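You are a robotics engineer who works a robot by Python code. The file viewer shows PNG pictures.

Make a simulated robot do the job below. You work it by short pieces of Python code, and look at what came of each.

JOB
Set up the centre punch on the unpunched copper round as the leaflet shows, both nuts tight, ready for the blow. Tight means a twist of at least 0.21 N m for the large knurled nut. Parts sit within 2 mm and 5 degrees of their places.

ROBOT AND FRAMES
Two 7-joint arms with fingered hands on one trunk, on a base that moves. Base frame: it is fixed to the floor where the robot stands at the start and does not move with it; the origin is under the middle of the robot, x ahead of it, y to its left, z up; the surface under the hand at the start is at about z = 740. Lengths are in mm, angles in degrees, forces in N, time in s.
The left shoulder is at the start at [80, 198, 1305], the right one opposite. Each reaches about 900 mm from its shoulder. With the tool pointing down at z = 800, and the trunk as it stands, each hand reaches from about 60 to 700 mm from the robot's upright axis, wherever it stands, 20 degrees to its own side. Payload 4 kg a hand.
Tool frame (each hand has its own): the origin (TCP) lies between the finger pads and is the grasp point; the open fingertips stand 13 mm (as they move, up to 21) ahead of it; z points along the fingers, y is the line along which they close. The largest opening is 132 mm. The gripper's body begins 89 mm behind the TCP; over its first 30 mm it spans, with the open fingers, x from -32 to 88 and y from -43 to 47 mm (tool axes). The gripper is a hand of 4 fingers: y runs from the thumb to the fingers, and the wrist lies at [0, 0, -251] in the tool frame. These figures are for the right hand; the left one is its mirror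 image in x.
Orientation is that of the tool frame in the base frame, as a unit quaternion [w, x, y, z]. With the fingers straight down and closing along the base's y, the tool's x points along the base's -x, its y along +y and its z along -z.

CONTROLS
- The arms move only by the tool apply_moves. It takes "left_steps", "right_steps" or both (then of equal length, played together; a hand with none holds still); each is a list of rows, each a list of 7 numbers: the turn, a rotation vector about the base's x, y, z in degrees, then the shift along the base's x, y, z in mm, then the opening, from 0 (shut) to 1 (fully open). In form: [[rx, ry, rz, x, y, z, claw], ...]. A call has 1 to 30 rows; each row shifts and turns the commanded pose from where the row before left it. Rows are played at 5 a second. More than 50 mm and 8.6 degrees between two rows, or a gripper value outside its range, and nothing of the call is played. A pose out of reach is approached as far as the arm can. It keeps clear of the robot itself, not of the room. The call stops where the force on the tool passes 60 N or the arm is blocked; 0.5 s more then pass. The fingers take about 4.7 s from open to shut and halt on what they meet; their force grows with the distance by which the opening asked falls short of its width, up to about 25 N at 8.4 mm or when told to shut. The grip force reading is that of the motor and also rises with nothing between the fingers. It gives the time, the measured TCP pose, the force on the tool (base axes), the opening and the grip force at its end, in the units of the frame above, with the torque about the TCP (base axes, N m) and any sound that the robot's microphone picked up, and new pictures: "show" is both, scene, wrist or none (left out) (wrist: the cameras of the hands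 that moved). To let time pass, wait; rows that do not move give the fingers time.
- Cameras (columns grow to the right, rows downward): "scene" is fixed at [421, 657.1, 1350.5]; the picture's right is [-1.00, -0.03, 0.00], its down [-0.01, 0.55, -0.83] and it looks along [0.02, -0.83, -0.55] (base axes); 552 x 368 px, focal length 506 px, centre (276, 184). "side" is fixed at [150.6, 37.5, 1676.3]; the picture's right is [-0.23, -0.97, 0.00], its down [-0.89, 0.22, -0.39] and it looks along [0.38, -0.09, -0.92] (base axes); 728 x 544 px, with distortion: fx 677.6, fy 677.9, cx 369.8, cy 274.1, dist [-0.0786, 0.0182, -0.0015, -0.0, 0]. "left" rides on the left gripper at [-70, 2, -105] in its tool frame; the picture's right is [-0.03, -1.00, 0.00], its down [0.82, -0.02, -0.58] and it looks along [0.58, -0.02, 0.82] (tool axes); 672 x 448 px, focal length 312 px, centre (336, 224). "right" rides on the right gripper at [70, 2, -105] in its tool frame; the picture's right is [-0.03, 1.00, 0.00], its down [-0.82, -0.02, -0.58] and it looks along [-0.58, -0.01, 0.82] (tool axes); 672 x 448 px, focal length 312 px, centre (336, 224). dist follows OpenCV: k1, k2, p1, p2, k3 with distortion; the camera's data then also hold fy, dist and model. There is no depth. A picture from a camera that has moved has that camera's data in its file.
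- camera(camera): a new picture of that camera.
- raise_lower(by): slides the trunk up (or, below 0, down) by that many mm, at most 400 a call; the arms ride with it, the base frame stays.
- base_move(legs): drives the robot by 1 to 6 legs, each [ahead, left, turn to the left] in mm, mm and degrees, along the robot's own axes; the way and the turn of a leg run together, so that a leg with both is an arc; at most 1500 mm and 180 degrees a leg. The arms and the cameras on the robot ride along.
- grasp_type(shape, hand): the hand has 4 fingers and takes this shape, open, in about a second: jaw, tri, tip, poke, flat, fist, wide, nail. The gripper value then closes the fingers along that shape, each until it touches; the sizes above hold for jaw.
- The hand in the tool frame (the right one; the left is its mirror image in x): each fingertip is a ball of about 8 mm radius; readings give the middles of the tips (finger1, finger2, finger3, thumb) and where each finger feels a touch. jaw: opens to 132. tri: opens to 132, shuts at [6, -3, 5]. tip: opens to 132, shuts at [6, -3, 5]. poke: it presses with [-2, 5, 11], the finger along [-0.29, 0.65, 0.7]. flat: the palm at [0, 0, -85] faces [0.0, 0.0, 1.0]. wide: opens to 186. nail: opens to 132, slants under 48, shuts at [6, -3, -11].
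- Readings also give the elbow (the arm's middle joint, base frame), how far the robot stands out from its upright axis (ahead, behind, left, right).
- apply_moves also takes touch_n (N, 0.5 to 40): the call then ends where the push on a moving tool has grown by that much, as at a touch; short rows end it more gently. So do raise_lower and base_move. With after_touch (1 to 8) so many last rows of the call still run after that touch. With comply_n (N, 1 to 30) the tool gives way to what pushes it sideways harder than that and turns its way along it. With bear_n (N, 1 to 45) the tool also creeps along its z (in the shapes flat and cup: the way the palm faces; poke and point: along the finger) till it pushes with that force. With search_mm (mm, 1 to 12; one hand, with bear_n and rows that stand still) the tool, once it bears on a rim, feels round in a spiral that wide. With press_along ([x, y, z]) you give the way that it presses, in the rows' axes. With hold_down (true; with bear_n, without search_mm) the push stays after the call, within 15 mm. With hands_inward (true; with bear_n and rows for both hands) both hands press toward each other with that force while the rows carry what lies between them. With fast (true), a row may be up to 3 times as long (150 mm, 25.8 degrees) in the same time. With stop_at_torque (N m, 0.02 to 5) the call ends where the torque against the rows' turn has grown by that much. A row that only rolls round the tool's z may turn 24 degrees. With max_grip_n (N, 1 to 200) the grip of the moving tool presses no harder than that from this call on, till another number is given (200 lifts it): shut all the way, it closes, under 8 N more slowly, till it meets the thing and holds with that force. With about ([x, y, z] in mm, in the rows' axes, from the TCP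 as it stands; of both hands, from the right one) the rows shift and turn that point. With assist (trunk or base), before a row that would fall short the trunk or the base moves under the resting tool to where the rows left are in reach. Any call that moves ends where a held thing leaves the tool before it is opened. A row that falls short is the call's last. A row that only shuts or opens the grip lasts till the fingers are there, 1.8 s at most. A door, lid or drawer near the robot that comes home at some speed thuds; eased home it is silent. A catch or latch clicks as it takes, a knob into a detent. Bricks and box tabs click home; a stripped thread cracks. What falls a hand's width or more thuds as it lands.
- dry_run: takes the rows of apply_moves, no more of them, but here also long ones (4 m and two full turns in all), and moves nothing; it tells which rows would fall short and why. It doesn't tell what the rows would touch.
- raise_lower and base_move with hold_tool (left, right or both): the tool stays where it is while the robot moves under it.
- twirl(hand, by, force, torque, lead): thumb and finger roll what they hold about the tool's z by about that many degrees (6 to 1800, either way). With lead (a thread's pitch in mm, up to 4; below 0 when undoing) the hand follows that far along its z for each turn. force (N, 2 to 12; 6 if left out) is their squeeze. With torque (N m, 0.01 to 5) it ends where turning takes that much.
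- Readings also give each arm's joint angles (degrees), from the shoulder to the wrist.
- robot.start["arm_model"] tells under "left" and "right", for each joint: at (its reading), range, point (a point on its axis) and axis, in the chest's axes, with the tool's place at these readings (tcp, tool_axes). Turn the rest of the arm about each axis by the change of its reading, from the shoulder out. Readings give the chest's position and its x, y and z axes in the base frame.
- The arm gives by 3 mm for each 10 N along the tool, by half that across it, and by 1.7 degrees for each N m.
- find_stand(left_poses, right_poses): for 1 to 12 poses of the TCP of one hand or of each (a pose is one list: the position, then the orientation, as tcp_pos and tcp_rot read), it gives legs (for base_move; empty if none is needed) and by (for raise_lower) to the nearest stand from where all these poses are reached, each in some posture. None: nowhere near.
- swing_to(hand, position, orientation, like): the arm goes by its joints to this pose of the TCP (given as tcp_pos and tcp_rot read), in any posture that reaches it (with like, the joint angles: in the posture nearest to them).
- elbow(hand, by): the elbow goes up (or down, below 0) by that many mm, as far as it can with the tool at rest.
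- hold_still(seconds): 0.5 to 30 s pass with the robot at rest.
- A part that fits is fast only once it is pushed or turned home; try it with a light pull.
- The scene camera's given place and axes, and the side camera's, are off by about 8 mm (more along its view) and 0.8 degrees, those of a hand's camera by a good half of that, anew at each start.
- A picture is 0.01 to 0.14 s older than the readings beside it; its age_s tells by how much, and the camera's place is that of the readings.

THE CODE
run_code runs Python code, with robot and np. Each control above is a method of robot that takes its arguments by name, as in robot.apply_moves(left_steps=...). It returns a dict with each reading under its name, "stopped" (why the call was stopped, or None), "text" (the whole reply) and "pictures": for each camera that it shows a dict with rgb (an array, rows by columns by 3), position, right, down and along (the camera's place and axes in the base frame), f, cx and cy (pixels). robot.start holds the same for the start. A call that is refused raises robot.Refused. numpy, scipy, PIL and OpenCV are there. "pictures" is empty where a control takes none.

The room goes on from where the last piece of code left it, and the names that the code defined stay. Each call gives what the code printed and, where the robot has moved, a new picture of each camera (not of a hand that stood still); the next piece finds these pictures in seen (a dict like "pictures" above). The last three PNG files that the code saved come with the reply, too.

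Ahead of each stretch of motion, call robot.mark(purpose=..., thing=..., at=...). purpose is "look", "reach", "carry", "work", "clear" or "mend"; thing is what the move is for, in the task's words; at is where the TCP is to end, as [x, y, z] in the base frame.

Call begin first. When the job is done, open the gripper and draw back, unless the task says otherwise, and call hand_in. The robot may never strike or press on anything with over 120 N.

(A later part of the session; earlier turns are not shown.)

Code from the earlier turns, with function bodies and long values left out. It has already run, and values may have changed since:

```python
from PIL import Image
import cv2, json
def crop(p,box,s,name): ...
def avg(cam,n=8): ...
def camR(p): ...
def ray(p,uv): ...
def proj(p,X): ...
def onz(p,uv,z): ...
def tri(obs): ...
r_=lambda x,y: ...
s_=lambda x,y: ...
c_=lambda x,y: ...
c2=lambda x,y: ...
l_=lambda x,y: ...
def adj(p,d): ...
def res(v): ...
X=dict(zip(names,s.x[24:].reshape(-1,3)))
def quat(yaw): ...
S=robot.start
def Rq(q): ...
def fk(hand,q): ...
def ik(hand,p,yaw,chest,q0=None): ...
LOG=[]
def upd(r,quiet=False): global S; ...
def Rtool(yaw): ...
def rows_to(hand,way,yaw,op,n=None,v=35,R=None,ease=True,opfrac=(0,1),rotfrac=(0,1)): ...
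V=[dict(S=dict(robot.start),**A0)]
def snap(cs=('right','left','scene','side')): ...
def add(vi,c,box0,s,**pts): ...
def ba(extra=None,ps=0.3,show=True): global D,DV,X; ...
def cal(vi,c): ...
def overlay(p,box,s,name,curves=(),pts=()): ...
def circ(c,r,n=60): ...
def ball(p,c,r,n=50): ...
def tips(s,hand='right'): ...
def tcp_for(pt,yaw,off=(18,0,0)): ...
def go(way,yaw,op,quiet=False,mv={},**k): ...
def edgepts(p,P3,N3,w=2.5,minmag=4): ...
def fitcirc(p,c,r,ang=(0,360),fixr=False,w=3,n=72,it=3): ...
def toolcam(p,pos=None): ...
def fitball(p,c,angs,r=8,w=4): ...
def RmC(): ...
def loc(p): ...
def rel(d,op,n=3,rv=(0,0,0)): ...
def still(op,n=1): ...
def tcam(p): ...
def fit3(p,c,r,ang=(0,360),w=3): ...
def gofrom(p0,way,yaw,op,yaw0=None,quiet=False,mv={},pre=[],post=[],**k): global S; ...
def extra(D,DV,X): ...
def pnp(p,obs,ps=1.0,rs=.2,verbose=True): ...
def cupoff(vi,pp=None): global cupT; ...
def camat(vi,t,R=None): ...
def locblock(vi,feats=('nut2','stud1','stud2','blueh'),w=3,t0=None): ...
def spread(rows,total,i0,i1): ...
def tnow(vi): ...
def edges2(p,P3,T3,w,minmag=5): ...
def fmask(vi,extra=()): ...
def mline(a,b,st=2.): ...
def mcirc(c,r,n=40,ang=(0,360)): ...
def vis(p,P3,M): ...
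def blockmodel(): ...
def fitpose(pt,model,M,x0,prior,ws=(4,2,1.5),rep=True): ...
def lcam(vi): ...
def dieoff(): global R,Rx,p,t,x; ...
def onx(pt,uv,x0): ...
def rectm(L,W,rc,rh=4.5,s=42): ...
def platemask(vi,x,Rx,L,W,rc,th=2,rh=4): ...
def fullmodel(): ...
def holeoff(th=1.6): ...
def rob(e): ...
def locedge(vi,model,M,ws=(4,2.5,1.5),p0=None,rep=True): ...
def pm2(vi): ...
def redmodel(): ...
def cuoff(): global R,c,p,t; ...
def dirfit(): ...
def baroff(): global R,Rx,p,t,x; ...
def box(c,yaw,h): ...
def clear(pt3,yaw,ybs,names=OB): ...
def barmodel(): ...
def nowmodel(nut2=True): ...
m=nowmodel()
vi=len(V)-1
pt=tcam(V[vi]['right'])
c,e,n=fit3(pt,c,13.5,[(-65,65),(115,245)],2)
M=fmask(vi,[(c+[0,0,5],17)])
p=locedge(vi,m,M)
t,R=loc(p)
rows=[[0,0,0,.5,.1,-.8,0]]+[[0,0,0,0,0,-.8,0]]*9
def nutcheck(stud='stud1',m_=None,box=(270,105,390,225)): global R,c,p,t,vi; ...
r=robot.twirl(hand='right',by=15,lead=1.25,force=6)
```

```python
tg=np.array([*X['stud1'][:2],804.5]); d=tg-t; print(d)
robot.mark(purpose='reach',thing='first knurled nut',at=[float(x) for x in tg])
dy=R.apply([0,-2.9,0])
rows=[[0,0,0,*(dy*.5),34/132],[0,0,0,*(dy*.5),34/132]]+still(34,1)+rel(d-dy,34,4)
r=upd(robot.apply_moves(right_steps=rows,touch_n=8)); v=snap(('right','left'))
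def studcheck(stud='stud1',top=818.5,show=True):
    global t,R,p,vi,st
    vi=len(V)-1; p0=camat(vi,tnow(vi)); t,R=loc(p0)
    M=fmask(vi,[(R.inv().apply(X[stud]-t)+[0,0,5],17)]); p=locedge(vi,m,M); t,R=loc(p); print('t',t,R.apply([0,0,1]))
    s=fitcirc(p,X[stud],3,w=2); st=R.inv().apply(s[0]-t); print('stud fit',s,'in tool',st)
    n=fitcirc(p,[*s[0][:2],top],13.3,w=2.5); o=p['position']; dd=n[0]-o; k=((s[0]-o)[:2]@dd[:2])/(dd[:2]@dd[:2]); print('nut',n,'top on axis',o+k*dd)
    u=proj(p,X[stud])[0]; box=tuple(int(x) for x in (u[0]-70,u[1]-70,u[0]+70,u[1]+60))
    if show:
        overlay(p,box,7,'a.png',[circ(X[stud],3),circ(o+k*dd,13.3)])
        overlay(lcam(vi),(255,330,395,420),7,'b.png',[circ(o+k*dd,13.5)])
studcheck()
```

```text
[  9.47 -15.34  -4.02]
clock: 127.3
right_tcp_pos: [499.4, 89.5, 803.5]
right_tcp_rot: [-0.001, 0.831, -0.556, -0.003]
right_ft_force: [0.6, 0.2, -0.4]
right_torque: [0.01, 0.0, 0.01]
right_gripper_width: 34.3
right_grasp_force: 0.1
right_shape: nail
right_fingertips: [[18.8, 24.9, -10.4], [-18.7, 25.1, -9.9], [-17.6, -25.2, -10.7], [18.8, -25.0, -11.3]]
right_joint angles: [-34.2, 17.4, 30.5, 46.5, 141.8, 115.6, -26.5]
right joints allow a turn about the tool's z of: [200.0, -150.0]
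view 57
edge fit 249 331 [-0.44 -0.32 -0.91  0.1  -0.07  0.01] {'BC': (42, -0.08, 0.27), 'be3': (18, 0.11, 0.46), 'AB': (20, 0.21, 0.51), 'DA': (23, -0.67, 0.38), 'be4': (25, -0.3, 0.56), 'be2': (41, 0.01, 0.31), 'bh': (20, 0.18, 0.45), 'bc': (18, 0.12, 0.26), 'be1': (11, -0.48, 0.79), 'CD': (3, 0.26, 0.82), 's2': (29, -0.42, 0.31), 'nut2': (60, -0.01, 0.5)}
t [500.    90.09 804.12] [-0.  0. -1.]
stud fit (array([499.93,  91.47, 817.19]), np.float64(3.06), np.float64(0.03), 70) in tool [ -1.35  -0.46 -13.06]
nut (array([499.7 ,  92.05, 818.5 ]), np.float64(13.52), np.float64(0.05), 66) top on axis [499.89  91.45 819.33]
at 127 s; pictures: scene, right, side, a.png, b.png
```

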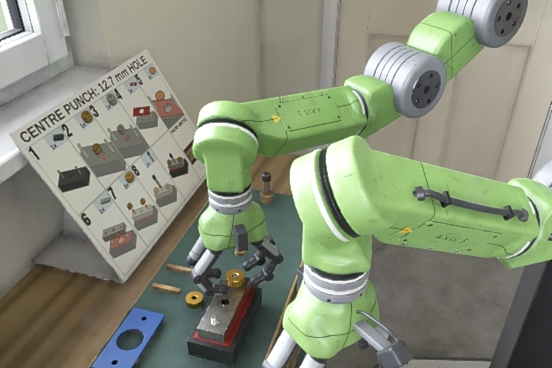

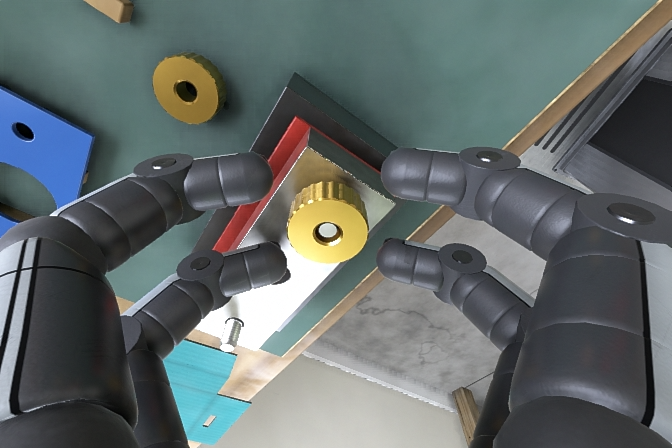

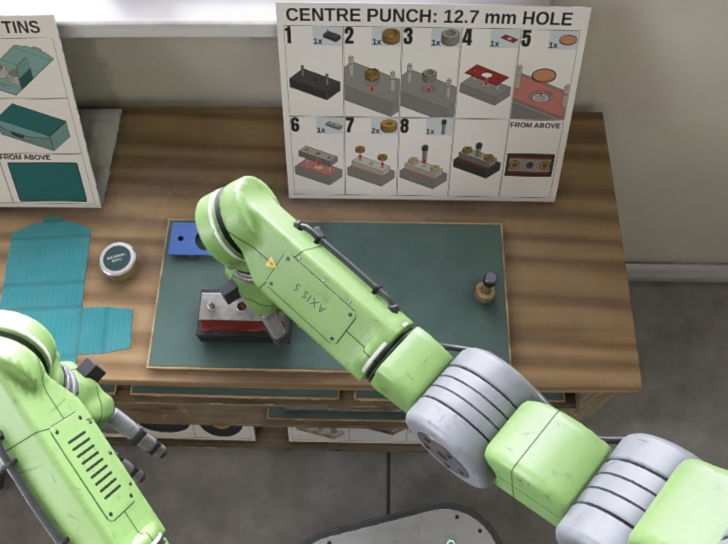

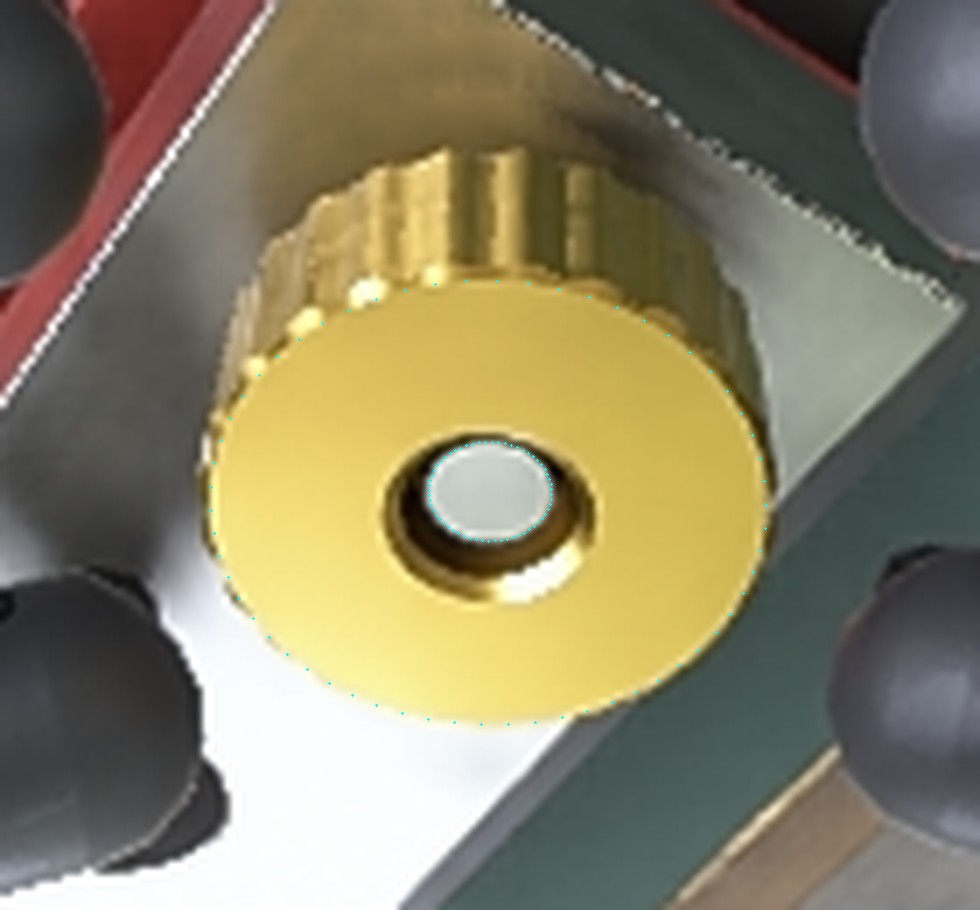

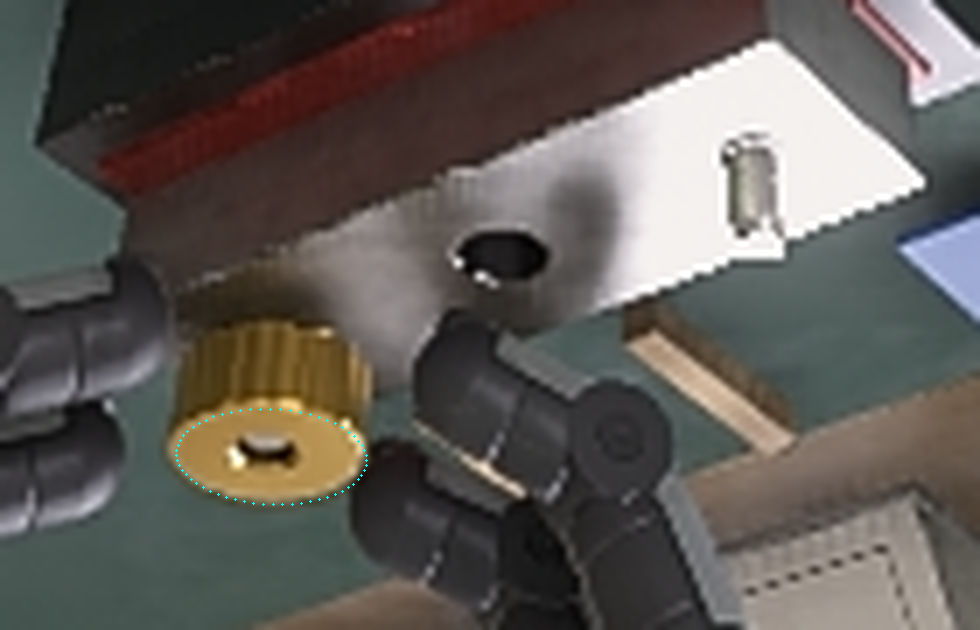

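```python
rows=[[0,0,0,-.05,.7,0,22/132],[0,0,0,-.05,.7,0,18/132],[0,0,0,0,0,0,0],[0,0,0,0,0,0,0]]
r=upd(robot.apply_moves(right_steps=rows,max_grip_n=5)); v=snap(('right','left')); studcheck()
```

```text
clock: 130.3
right_tcp_pos: [500.7, 91.7, 804.3]
right_tcp_rot: [-0.001, 0.831, -0.556, -0.003]
right_ft_force: [0.8, 0.2, 0.0]
right_mean force: [0.74, 0.02, 0.34]
right_torque: [-0.01, 0.0, -0.03]
right_gripper_width: 0.0
right_grasp_force: 3.7
right_shape: nail
right_fingertips: [[18.0, 9.6, -10.8], [-17.8, 6.4, -10.6], [-17.7, -7.3, -10.6], [19.2, -7.4, -10.5]]
right_touch: [[13.0, 6.5, -10.8], [-15.2, 2.1, -10.8], -, [12.4, -6.5, -11.4]]
right_joint angles: [-34.4, 17.8, 30.2, 46.2, 141.9, 115.4, -26.2]
right joints allow a turn about the tool's z of: [200.0, -150.0]
view 58
edge fit 154 193 [-0.32  0.66  0.55 -0.02  0.04  0.07] {'BC': (30, -0.11, 0.12), 'be3': (2, 0.45, 0.77), 'AB': (20, 0.18, 0.47), 'DA': (14, -0.55, 0.06), 'be4': (6, -0.62, 0.64), 'be2': (31, -0.05, 0.28), 'bh': (20, 0.23, 0.39), 'be1': (2, -1.08, 0.14), 'CD': (3, 0.33, 0.29), 'nut2': (60, 0.01, 0.54)}
t [500.25  92.   803.5 ] [-0.  0. -1.]
stud fit (array([500.01,  91.43, 817.19]), np.float64(3.07), np.float64(0.02), 70) in tool [  0.37   0.47 -13.69]
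nut (array([499.79,  92.01, 818.5 ]), np.float64(13.56), np.float64(0.03), 68) top on axis [499.99  91.42 819.33]
at 130 s; pictures: scene, right, side, a.png, b.png
```

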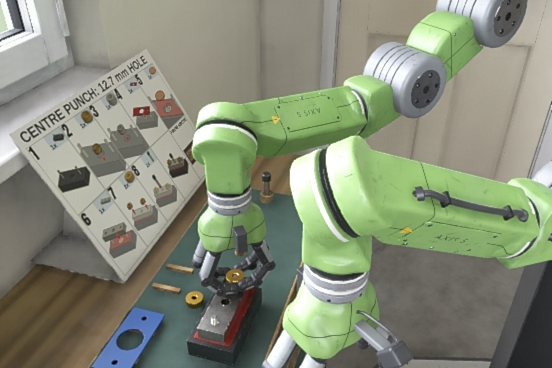

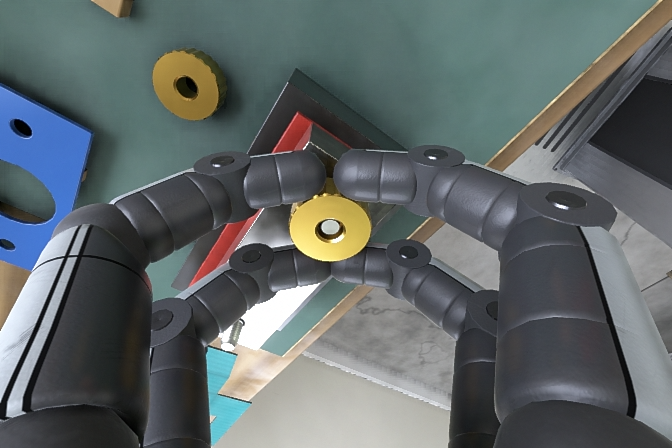

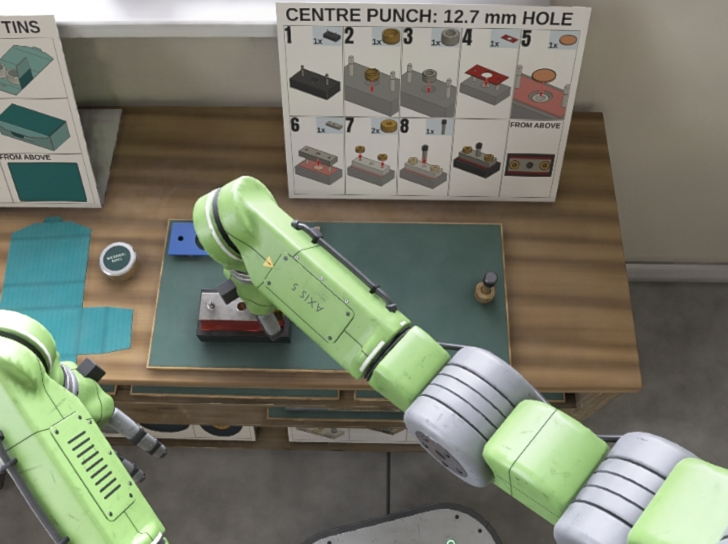

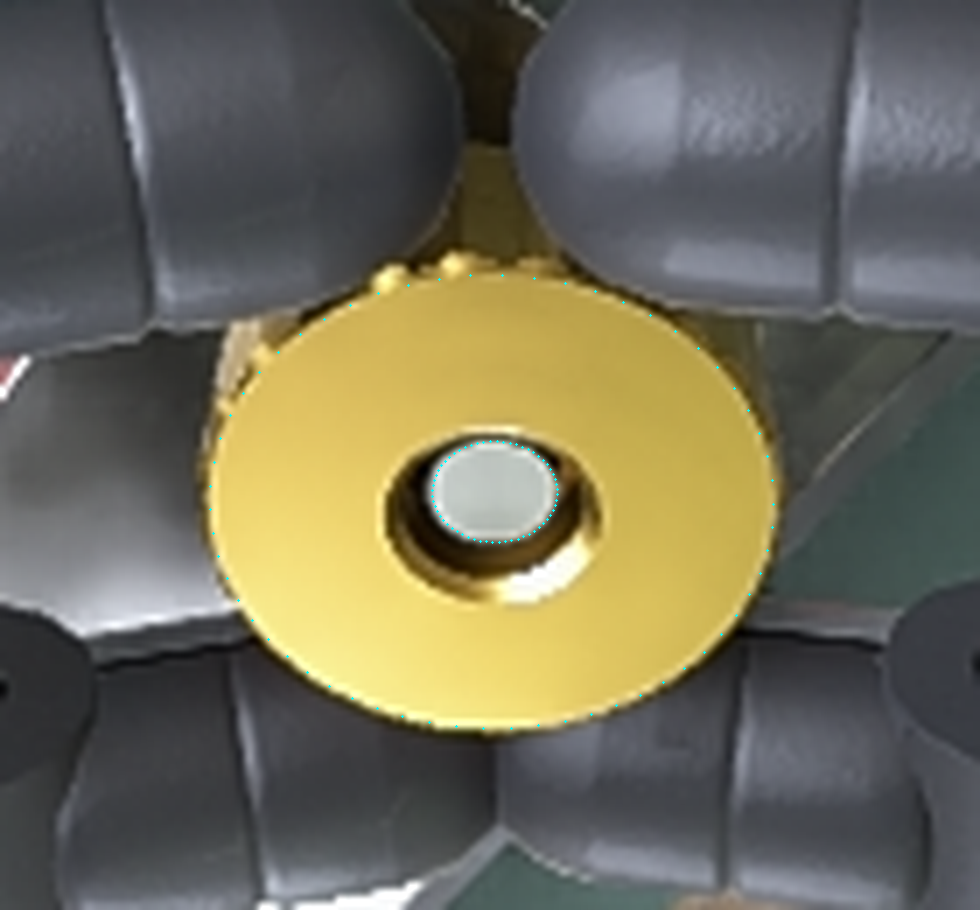

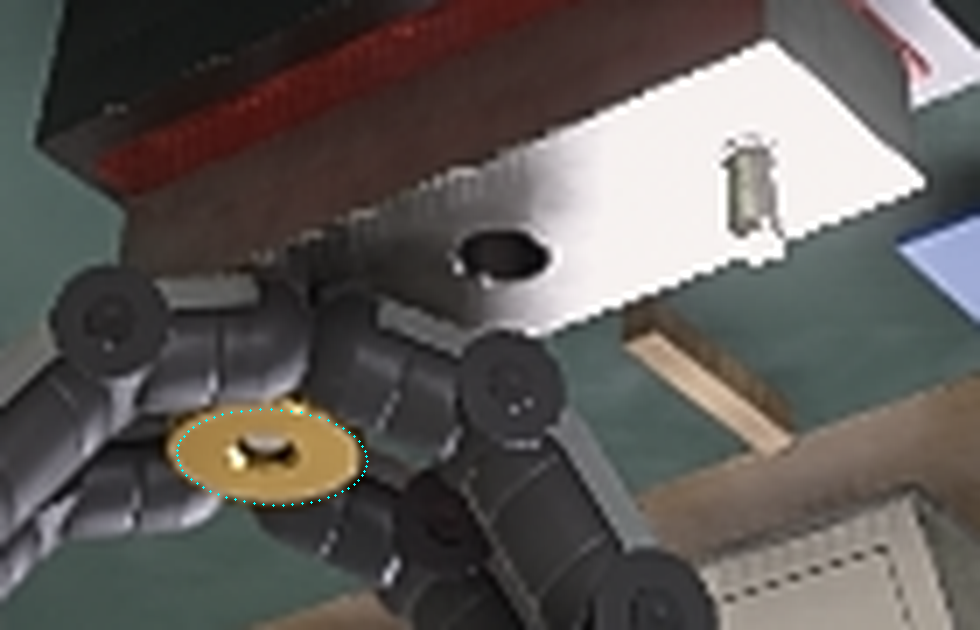

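```python
def roll(total,op,mx=23.5,dz=0):
    n=int(np.ceil(abs(total)/mx))+1; w=np.ones(n); w[0]=w[-1]=.5; w/=w.sum()
    return [[0,0,-total*k,0,0,dz*k,op/132] for k in w]
robot.mark(purpose='work',thing='first knurled nut',at=[float(X['stud1'][0]),float(X['stud1'][1]),803.])
rows=roll(176,0)
print(robot.dry_run(right_steps=rows+roll(-300,0))['text'])
r=upd(robot.apply_moves(right_steps=rows,max_grip_n=8,stop_at_torque=.12)); v=snap(('right','left')); studcheck(top=819)
```

```text
every row is in reach
right fingertips at the last pose, as now bent (base frame): [[518.0, 101.0, 816.0], [495.0, 73.0, 816.0], [484.0, 80.0, 816.0], [504.0, 112.0, 816.0]]
clock: 132.5
right_tcp_pos: [500.0, 90.8, 803.9]
right_tcp_rot: [0.001, 0.532, 0.847, -0.004]
right_ft_force: [1.4, -3.7, 0.0]
right_torque: [0.06, -0.01, -0.01]
right_gripper_width: 0.0
right_grasp_force: 7.6
right_shape: nail
right_fingertips: [[17.9, 7.7, -12.2], [-17.8, 6.4, -10.6], [-17.8, -5.5, -10.6], [19.5, -7.3, -11.1]]
right_touch: [[13.6, 4.5, -9.3], -, -, [14.0, -4.3, -10.9]]
right_joint angles: [-34.7, 24.4, 13.8, 59.0, 138.4, 120.6, 147.7]
right joints allow a turn about the tool's z of: [20.0, -330.0]
view 59
edge fit 133 185 [-0.54 -0.48  1.23 -0.04  0.07 -0.04] {'BC': (30, 0.71, 0.78), 'be3': (1, 0.33, 0.0), 'DA': (34, 0.1, 0.13), 'be4': (27, 0.21, 0.19), 'be2': (23, 0.26, 0.22), 'bh': (5, -0.07, 0.47), 'bc': (48, 0.02, 0.46), 's2': (4, 1.07, 0.7)}
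t [499.72  91.87 802.24] [-0.   -0.01 -1.  ]
stud fit (array([499.57,  92.23, 817.19]), np.float64(3.05), np.float64(0.02), 72) in tool [  0.27  -0.07 -14.94]
nut (array([499.5 ,  92.43, 819.  ]), np.float64(13.31), np.float64(0.04), 64) top on axis [499.58  92.23 818.71]
at 132 s; pictures: scene, right, side, a.png, b.png
```

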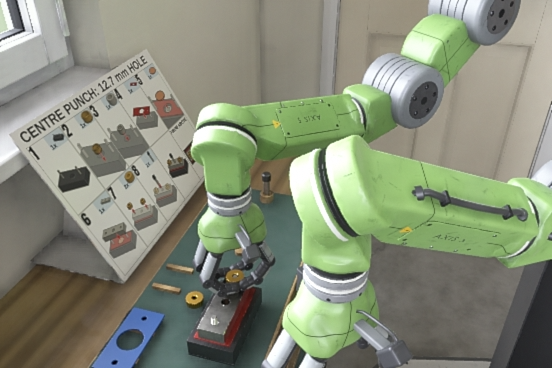

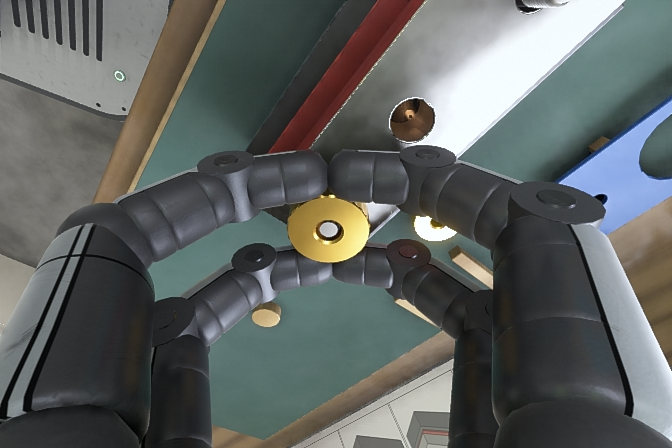

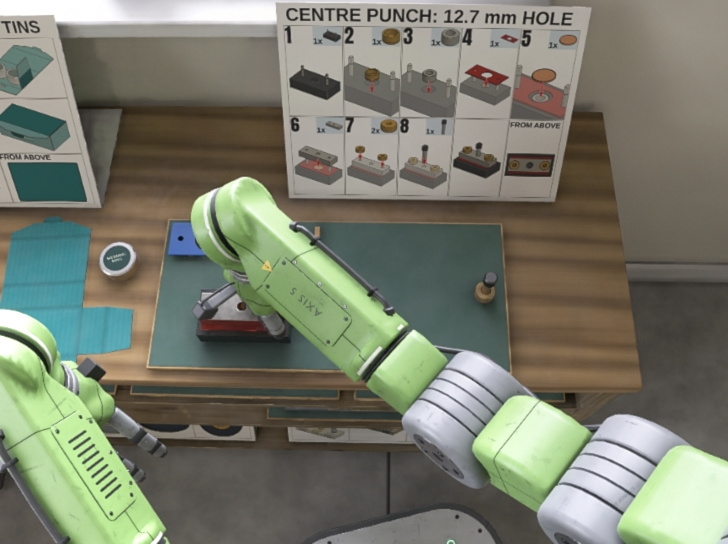

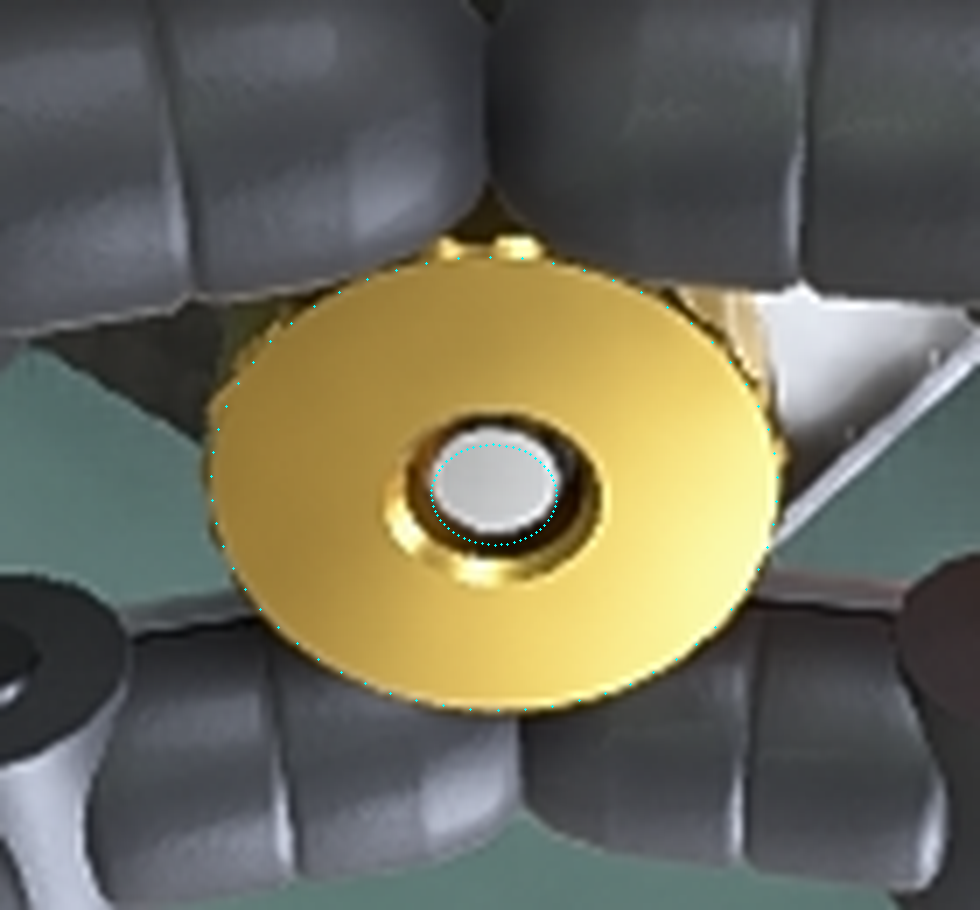

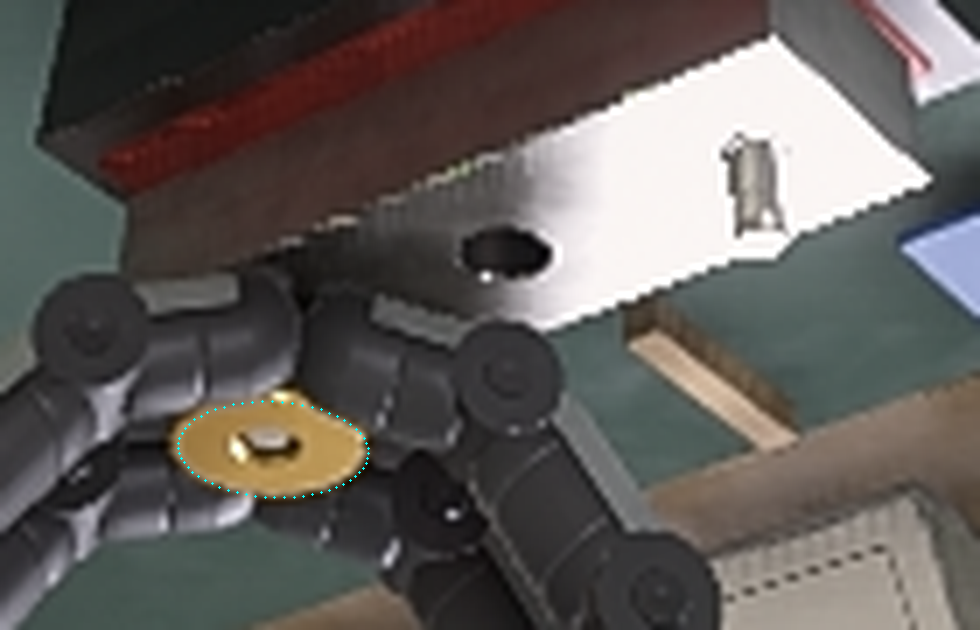

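```python
def shift(a,b,box):
    A=cv2.cvtColor(a,cv2.COLOR_RGB2GRAY).astype(np.float32); B=cv2.cvtColor(b,cv2.COLOR_RGB2GRAY).astype(np.float32)
    W=np.array([[1,0,box[0]],[0,1,box[1]]],np.float32)
    cc,W=cv2.findTransformECC(A[box[1]:box[3],box[0]:box[2]],B,W,cv2.MOTION_TRANSLATION,(3,100,1e-5),None,1)
    return round(cc,3),(W[:,2]-box[:2]).round(2)
for a,b in ((53,57),(57,58),(58,59)):
    print(a,b)
    for nm,box in dict(near=(345,275,405,350),far=(252,315,290,360),stick=(340,372,375,398),blue=(380,345,450,400)).items(): print('  ',nm,shift(V[a]['left']['rgb'],V[b]['left']['rgb'],box))
ims=[Image.fromarray(V[k]['left']['rgb']).crop((240,265,420,425)).resize((900,800),Image.LANCZOS) for k in (58,59)]
Image.fromarray(np.hstack([np.array(i) for i in ims])).save('a.png')
for k in (57,58,59): print(V[k]['S']['left_tcp_pos'],V[k]['S']['chest position'],V[k]['S']['right_elbow'])
print([ (L['clock'],L['right_ft_force'],L.get('right_mean force')) for L in LOG[-40:]])
```

```text
53 57
   near (0.994, array([-0.09,  0.11]))
   far (0.99, array([-0.24,  0.05]))
   stick (0.889, array([-0.14, -0.12]))
   blue (0.999, array([-0.03,  0.03]))
57 58
   near (0.993, array([-0.2 ,  0.06]))
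   far (0.995, array([-0.12,  0.06]))
   stick (0.893, array([0.2 , 0.29]))
   blue (0.997, array([-0.09,  0.09]))
58 59
   near (0.989, array([ 0.38, -0.5 ]))
   far (0.989, array([ 0.23, -0.36]))
   stick (0.974, array([ 0.28, -0.27]))
   blue (0.986, array([ 0.37, -0.36]))
[373.9, 309.9, 870.7] [2.6, 0.6, 1315.8] [245.5, -84.8, 1068.3]
[373.9, 310.1, 870.6] [2.8, 0.8, 1315.8] [244.9, -82.3, 1071.3]
[374.8, 311.0, 872.9] [3.1, -0.2, 1315.8] [246.5, -86.0, 1052.6]
[(47.0, [0.2, 1.1, 0.0], [-0.08, -0.22, -0.25]), (50.8, [-0.4, -0.9, 0.0], [-0.08, -0.22, -0.25]), (52.1, [-0.5, 0.2, 0.2], [-0.08, -0.22, -0.25]), (53.5, [-1.5, -1.9, 5.2], [-0.8, -0.51, 2.77]), (54.5, [-1.2, 0.5, 4.3], [-1.5, 0.41, 4.07]), (55.6, [0.5, 0.8, -1.5], [-1.5, 0.41, 4.07]), (59.9, [-0.4, 0.2, 0.4], [-1.5, 0.41, 4.07]), (61.2, [-0.5, 0.5, -0.4], [-0.23, 0.07, -0.27]), (62.8, [0.6, -0.5, -0.4], [-0.23, 0.07, -0.27]), (65.2, [0.3, -0.7, 2.6], [-0.23, 0.07, -0.27]), (66.0, [-1.2, -1.0, 2.4], [-0.23, 0.07, -0.27]), (69.5, [-0.5, 0.0, -0.4], [-0.23, 0.07, -0.27]), (70.4, [0.0, 1.1, 0.5], [-0.23, 0.07, -0.27]), (72.9, [0.0, -0.9, 1.8], [-0.18, -0.61, 2.23]), (74.0, [-0.1, -0.7, 0.9], [-0.18, -0.61, 2.23]), (77.7, [-0.2, 0.6, -0.7], [-0.18, -0.61, 2.23]), (79.4, [0.5, -0.2, -0.4], [-0.18, -0.61, 2.23]), (80.3, [-0.1, 0.3, 0.7], [-0.18, -0.61, 2.23]), (81.2, [0.1, -0.1, 0.0], [0.05, -0.17, 0.4]), (81.9, [-0.5, 0.4, 0.0], [0.15, 0.06, -0.12]), (83.8, [-0.7, 0.5, 1.6], [0.15, 0.06, -0.12]), (87.7, [0.5, 0.1, -0.4], [0.15, 0.06, -0.12]), (90.6, [1.0, -0.3, -1.9], [-0.23, -0.07, -0.16]), (92.3, [0.3, 0.3, -5.9], [0.11, 0.02, -7.04]), (96.5, [0.8, 0.4, -6.7], [-0.13, -0.05, -7.13]), (97.7, [0.1, 0.1, -7.2], [-0.13, -0.05, -7.13]), (100.0, [-0.5, 0.8, -7.0], [-0.13, -0.05, -7.13]), (103.0, [-0.7, 0.2, -0.9], [-0.65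, -0.38, -1.59]), (105.0, [-0.4, 0.0, 0.3], [-0.21, -0.26, -1.11]), (108.6, [-0.5, -0.3, -0.8], [-0.21, -0.26, -1.11]), (111.8, [-0.2, 0.3, -0.4], [-0.01, 0.38, 0.12]), (112.7, [0.1, -0.1, -0.7], [-0.01, 0.38, 0.12]), (116.0, [0.0, -0.2, -0.7], [-0.01, 0.38, 0.12]), (118.5, [0.0, -0.8, -0.4], [-0.01, 0.38, 0.12]), (119.0, [1.0, 0.2, -0.2], [-0.16, -0.13, -0.49]), (121.2, [1.1, -0.4, 1.2], [-0.16, -0.13, -0.49]), (125.3, [0.1, 0.9, 0.7], [1.64, 1.35, 0.22]), (127.3, [0.6, 0.2, -0.4], [1.64, 1.35, 0.22]), (130.3, [0.8, 0.2, 0.0], [0.74, 0.02, 0.34]), (132.5, [1.4, -3.7, 0.0], [0.74, 0.02, 0.34])]
at 132 s; pictures: a.png
```

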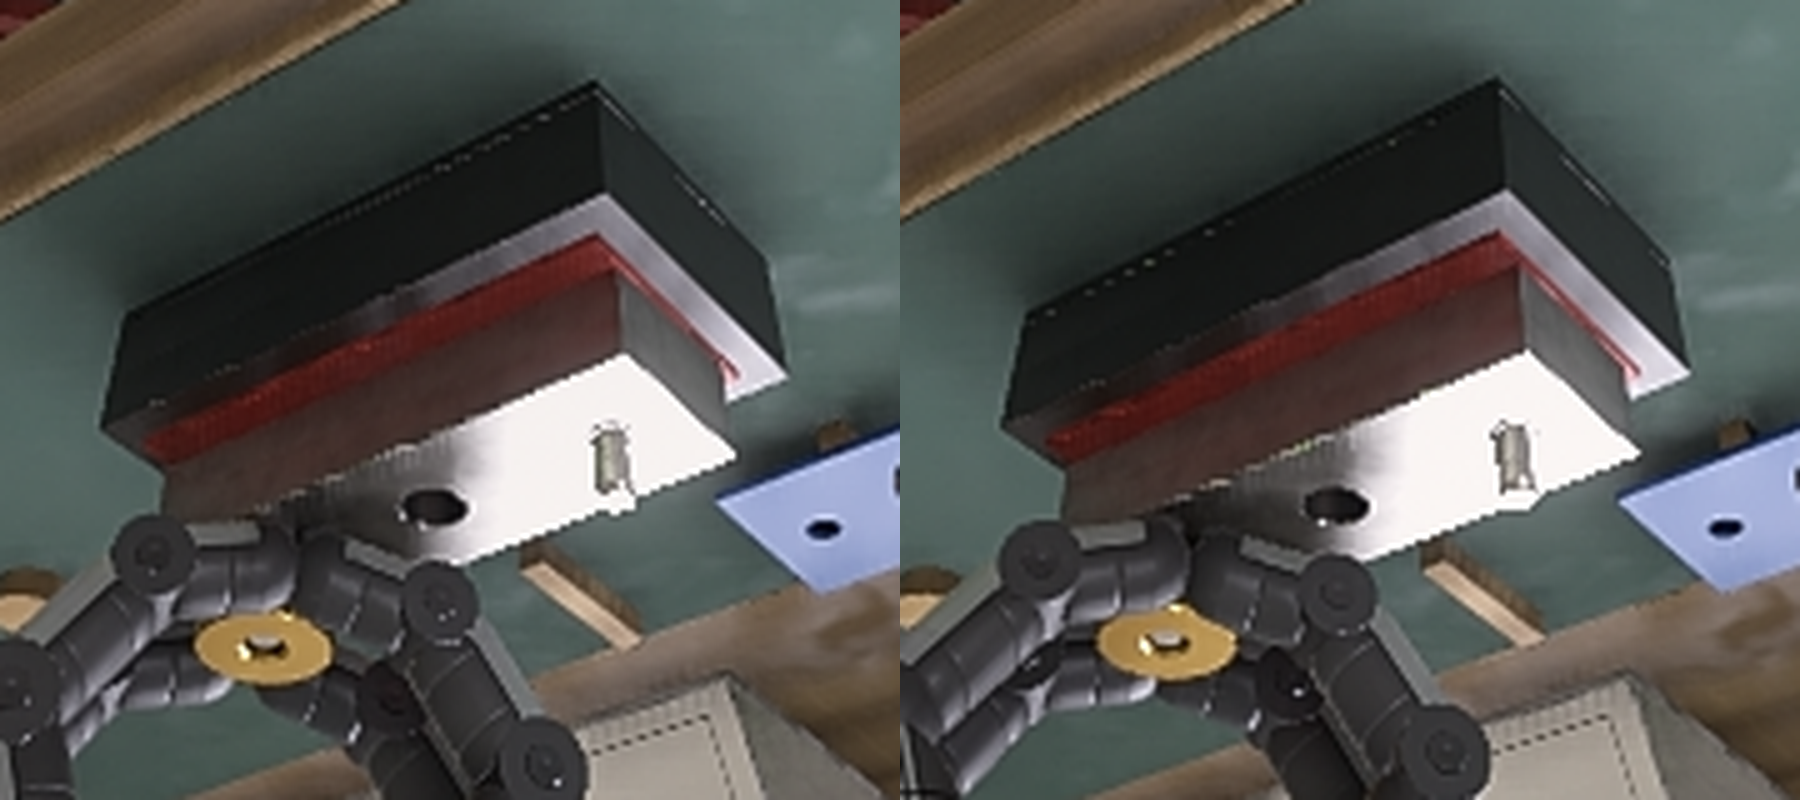

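```python
def brief(r): print(r['clock'],r['stopped'],'pos',r['right_tcp_pos'],'F',r['right_ft_force'],'T',r['right_torque'],'g',r['right_grasp_force'],'j7',r['right_joint angles'][6],'touch',r.get('right_touch'),[l for l in r['text'].split('\n') if l.startswith(('stopped','sound','heard'))])
def stroke(back,fwd,tq=.1,g=8,dback=(0,0,0)):
    rows=still(18,1)+roll(-back,18); rows[0]=[0,0,0,*dback,18/132]
    if np.any(dback): rows=still(18,1)+rows
    brief(upd(robot.apply_moves(right_steps=rows),1))
    r=upd(robot.apply_moves(right_steps=still(0,1)+roll(fwd,0),max_grip_n=g,stop_at_torque=tq),1); brief(r); return r
r=stroke(300,300); v=snap(('right','left')); studcheck(top=817.7)
```

```text
137.0 None pos [500.9, 92.2, 803.8] F [-0.3, 0.0, 0.1] T [0.03, 0.02, 0.02] g 0.1 j7 -147.6 touch None []
141.2 None pos [499.6, 90.8, 804.0] F [1.5, -1.6, 0.1] T [0.05, 0.02, 0.04] g 7.9 j7 146.9 touch [[15.8, 0.6, -10.9], [-12.3, 5.3, -9.6], [-12.6, -2.9, -7.2], None] []
view 60
edge fit 129 192 [ 0.43 -1.08  0.75  0.01  0.08 -0.  ] {'BC': (10, 0.71, 0.14), 'be3': (1, 0.07, 0.0), 'DA': (31, 0.16, 0.1), 'be4': (27, 0.22, 0.15), 'be2': (23, 0.07, 0.19), 'bh': (9, -0.07, 0.39), 'bc': (45, 0.08, 0.45), 's2': (7, 1.39, 0.5)}
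t [498.72  92.   802.51] [ 0.   -0.01 -1.  ]
stud fit (array([499.53,  92.  , 817.19]), np.float64(3.07), np.float64(0.02), 72) in tool [ -0.46   0.69 -14.67]
nut (array([499.55,  91.98, 817.7 ]), np.float64(13.39), np.float64(0.05), 59) top on axis [499.54  92.   817.73]
at 141 s; pictures: scene, side, a.png, b.png
```

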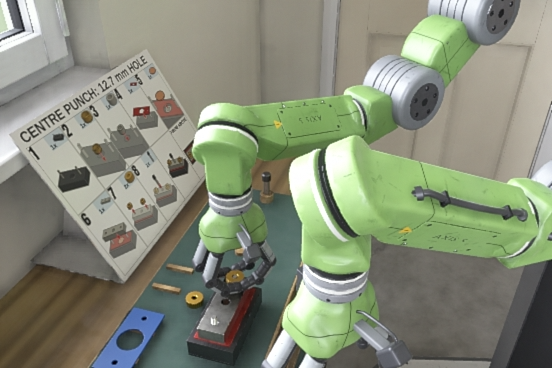

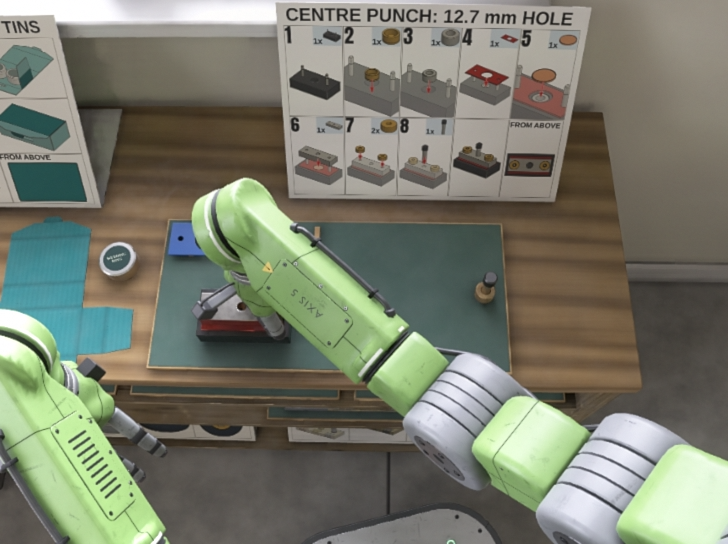

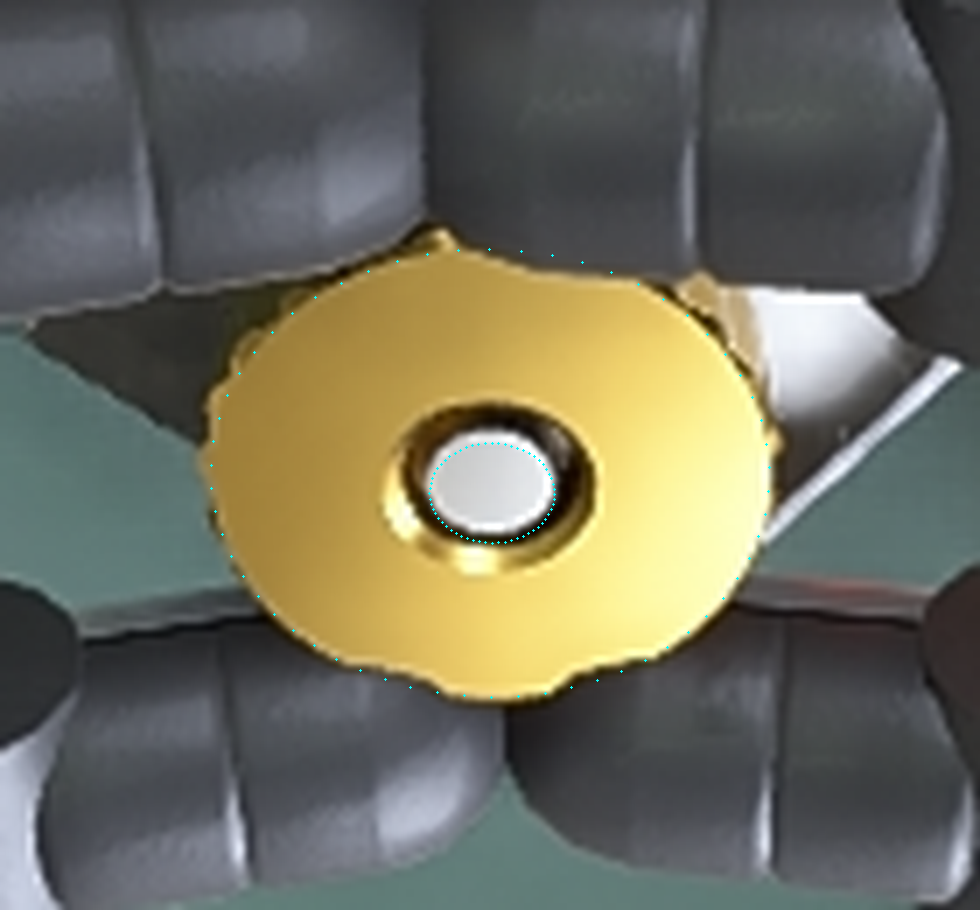

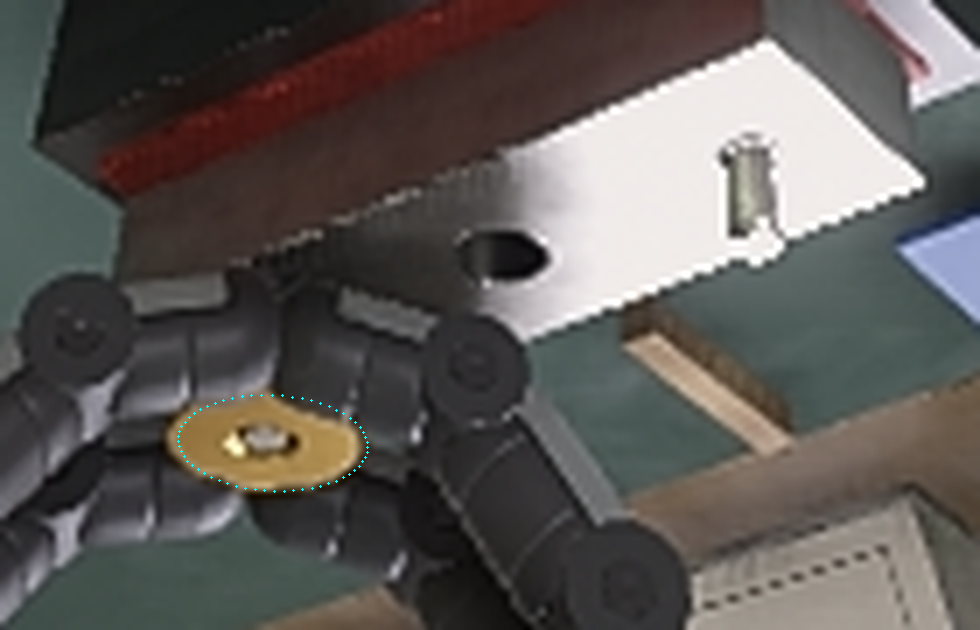

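```python
def stopped(r): return r['stopped'] or any(l.startswith('stopped') for l in r['text'].split('\n'))
for top in (816.7,815.7):
    r=stroke(300,300); v=snap(('right','left')); studcheck(top=top)
    if stopped(r): break
```

```text
145.3 None pos [499.7, 91.5, 803.6] F [0.0, 0.1, 0.1] T [0.04, 0.0, -0.02] g 0.1 j7 -147.5 touch None []
149.5 None pos [500.4, 89.6, 802.6] F [0.3, -2.6, 0.1] T [0.02, -0.01, 0.05] g 8.2 j7 147.8 touch [[13.3, 2.4, -7.9], [-14.1, 2.7, -7.4], [-13.8, -3.4, -9.5], [12.4, -3.4, -8.1]] []
view 61
edge fit 127 194 [ 0.7  -0.42  0.92 -0.01  0.04  0.03] {'BC': (15, 0.54, 0.49), 'DA': (34, 0.12, 0.09), 'be4': (20, 0.18, 0.19), 'be2': (23, 0.03, 0.24), 'bh': (9, -0.4, 0.39), 'bc': (51, -0.1, 0.62), 's2': (6, 1.13, 0.7)}
t [499.62  92.36 802.25] [ 0.   -0.01 -1.  ]
stud fit (array([499.48,  91.98, 817.19]), np.float64(3.03), np.float64(0.05), 71) in tool [ -0.37  -0.3  -14.93]
nut (array([499.57,  91.97, 816.7 ]), np.float64(13.38), np.float64(0.06), 54) top on axis [499.55  92.01 816.76]
153.6 None pos [499.9, 91.0, 804.2] F [0.5, -0.2, 0.3] T [0.0, -0.03, 0.03] g 0.1 j7 -148.1 touch None []
158.3 None pos [499.1, 91.2, 803.8] F [-0.5, -2.2, -0.3] T [0.04, 0.07, -0.02] g 7.0 j7 147.5 touch [[13.3, 2.9, -7.3], [-14.1, 4.0, -6.7], [-12.8, -4.9, -11.5], [14.2, -1.6, -7.0]] []
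view 62
edge fit 129 194 [-0.55 -0.88  0.66 -0.07  0.1  -0.  ] {'BC': (31, 0.54, 0.53), 'DA': (32, -0.05, 0.13), 'be4': (14, 0.02, 0.22), 'be2': (20, 0.16, 0.26), 'bh': (7, -0.1, 0.44), 'bc': (51, 0.04, 0.54), 's2': (5, 0.73, 0.55)}
t [498.91  91.98 802.89] [ 0.01 -0.01 -1.  ]
stud fit (array([499.39,  92.14, 817.19]), np.float64(3.01), np.float64(0.03), 69) in tool [ -0.19   0.54 -14.29]
nut (array([499.32,  92.27, 815.7 ]), np.float64(13.39), np.float64(0.1), 48) top on axis [499.38  92.14 815.5 ]
at 158 s; pictures: scene, side, a.png, b.png
```

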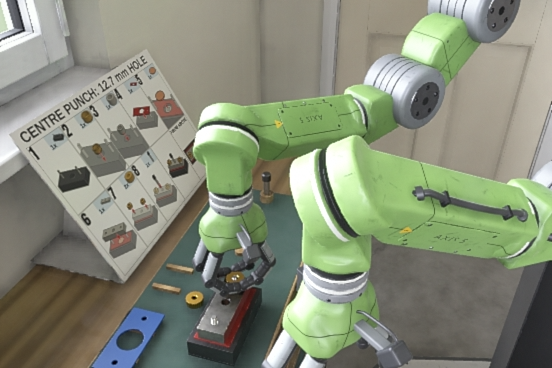

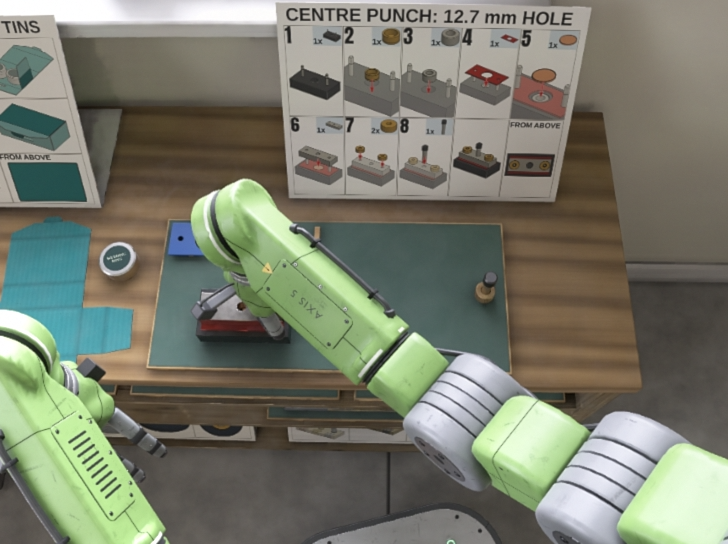

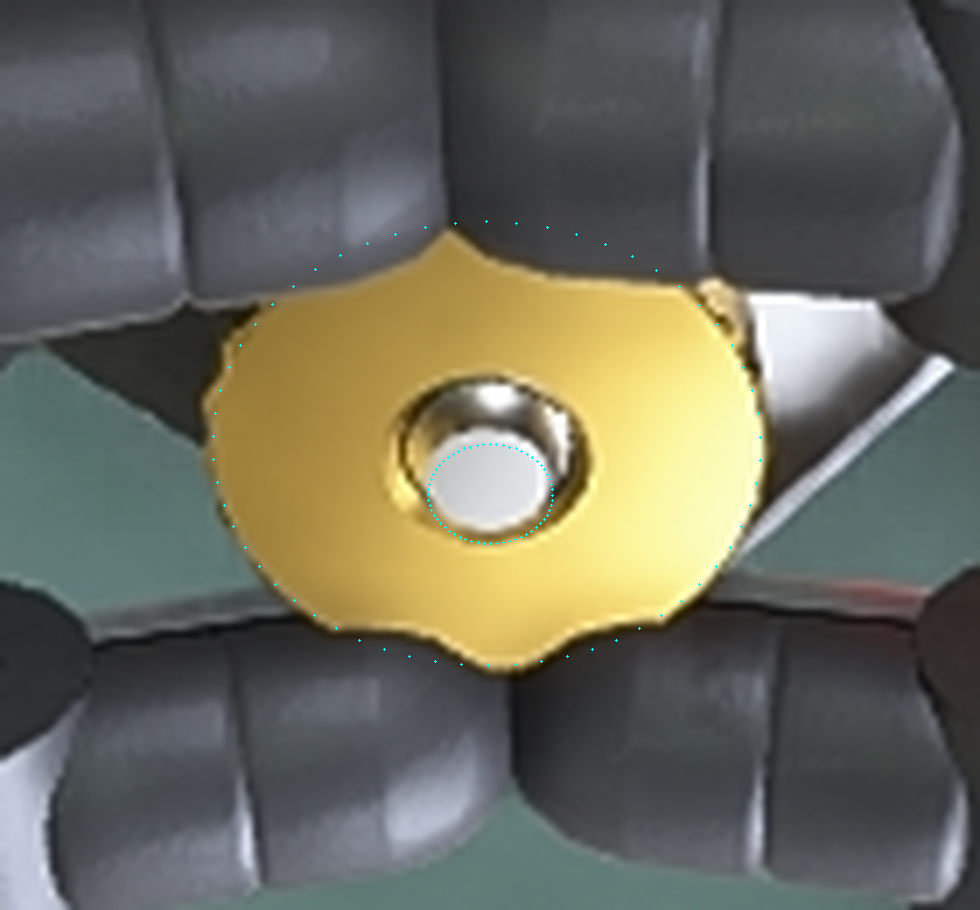

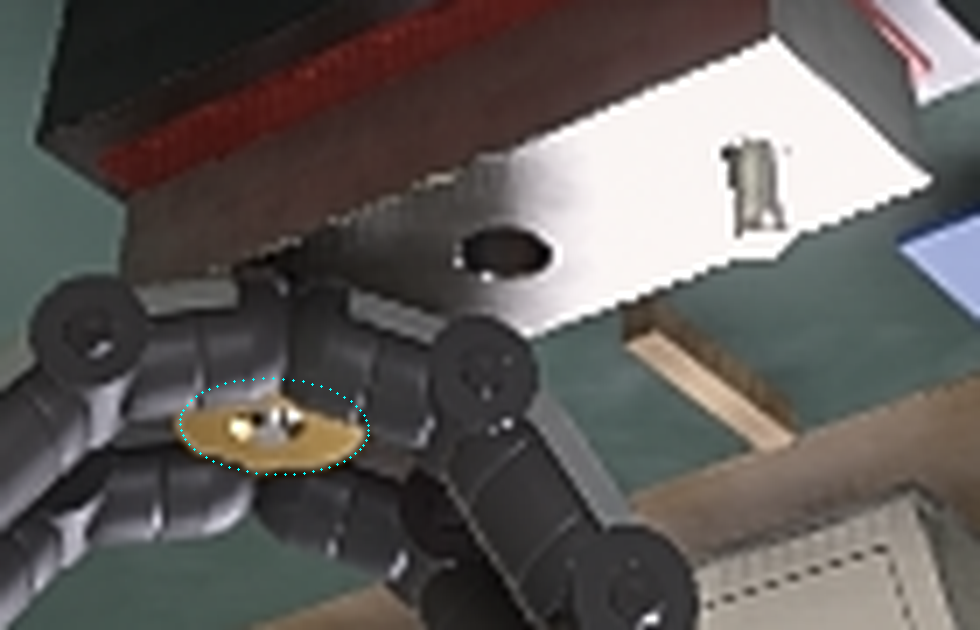

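```python
r=stroke(300,300); v=snap(('right','left')); studcheck(top=814.7)
```

```text
162.3 None pos [499.6, 90.6, 805.4] F [-0.4, -0.4, -0.7] T [-0.02, -0.01, 0.0] g 0.0 j7 -148.5 touch None []
165.3 stopped in row 7 (right hand): the torque grew by the amount asked; the commanded pose is now the measured one pos [499.0, 90.0, 803.9] F [-0.2, -0.4, 0.2] T [-0.02, -0.02, -0.06] g 8.3 j7 -65.3 touch [[14.7, 0.7, -11.7], [-15.2, 2.3, -10.9], [-15.5, -3.3, -11.8], None] ['stopped in row 7 (right hand): the torque grew by the amount asked; the commanded pose is now the measured one']
view 63
edge fit 85 118 [ 0.38  0.24  0.02 -0.04  0.06 -0.16] {'BC': (2, 0.51, 0.1), 'be3': (2, 1.55, 0.02), 'AB': (13, 0.06, 0.25), 'DA': (50, -0.09, 0.48), 'be2': (2, 0.45, 0.12), 'CD': (5, -0.07, 0.06), 'nut2': (27, 0.14, 0.2)}
t [499.43  91.19 802.25] [-0.01  0.   -1.  ]
stud fit (array([499.91,  91.71, 817.19]), np.float64(3.03), np.float64(0.02), 62) in tool [  0.06  -0.67 -14.94]
nut (array([499.56,  91.99, 814.7 ]), np.float64(13.47), np.float64(0.06), 45) top on axis [499.94  91.75 815.31]
at 165 s; pictures: scene, right, side, a.png, b.png
```

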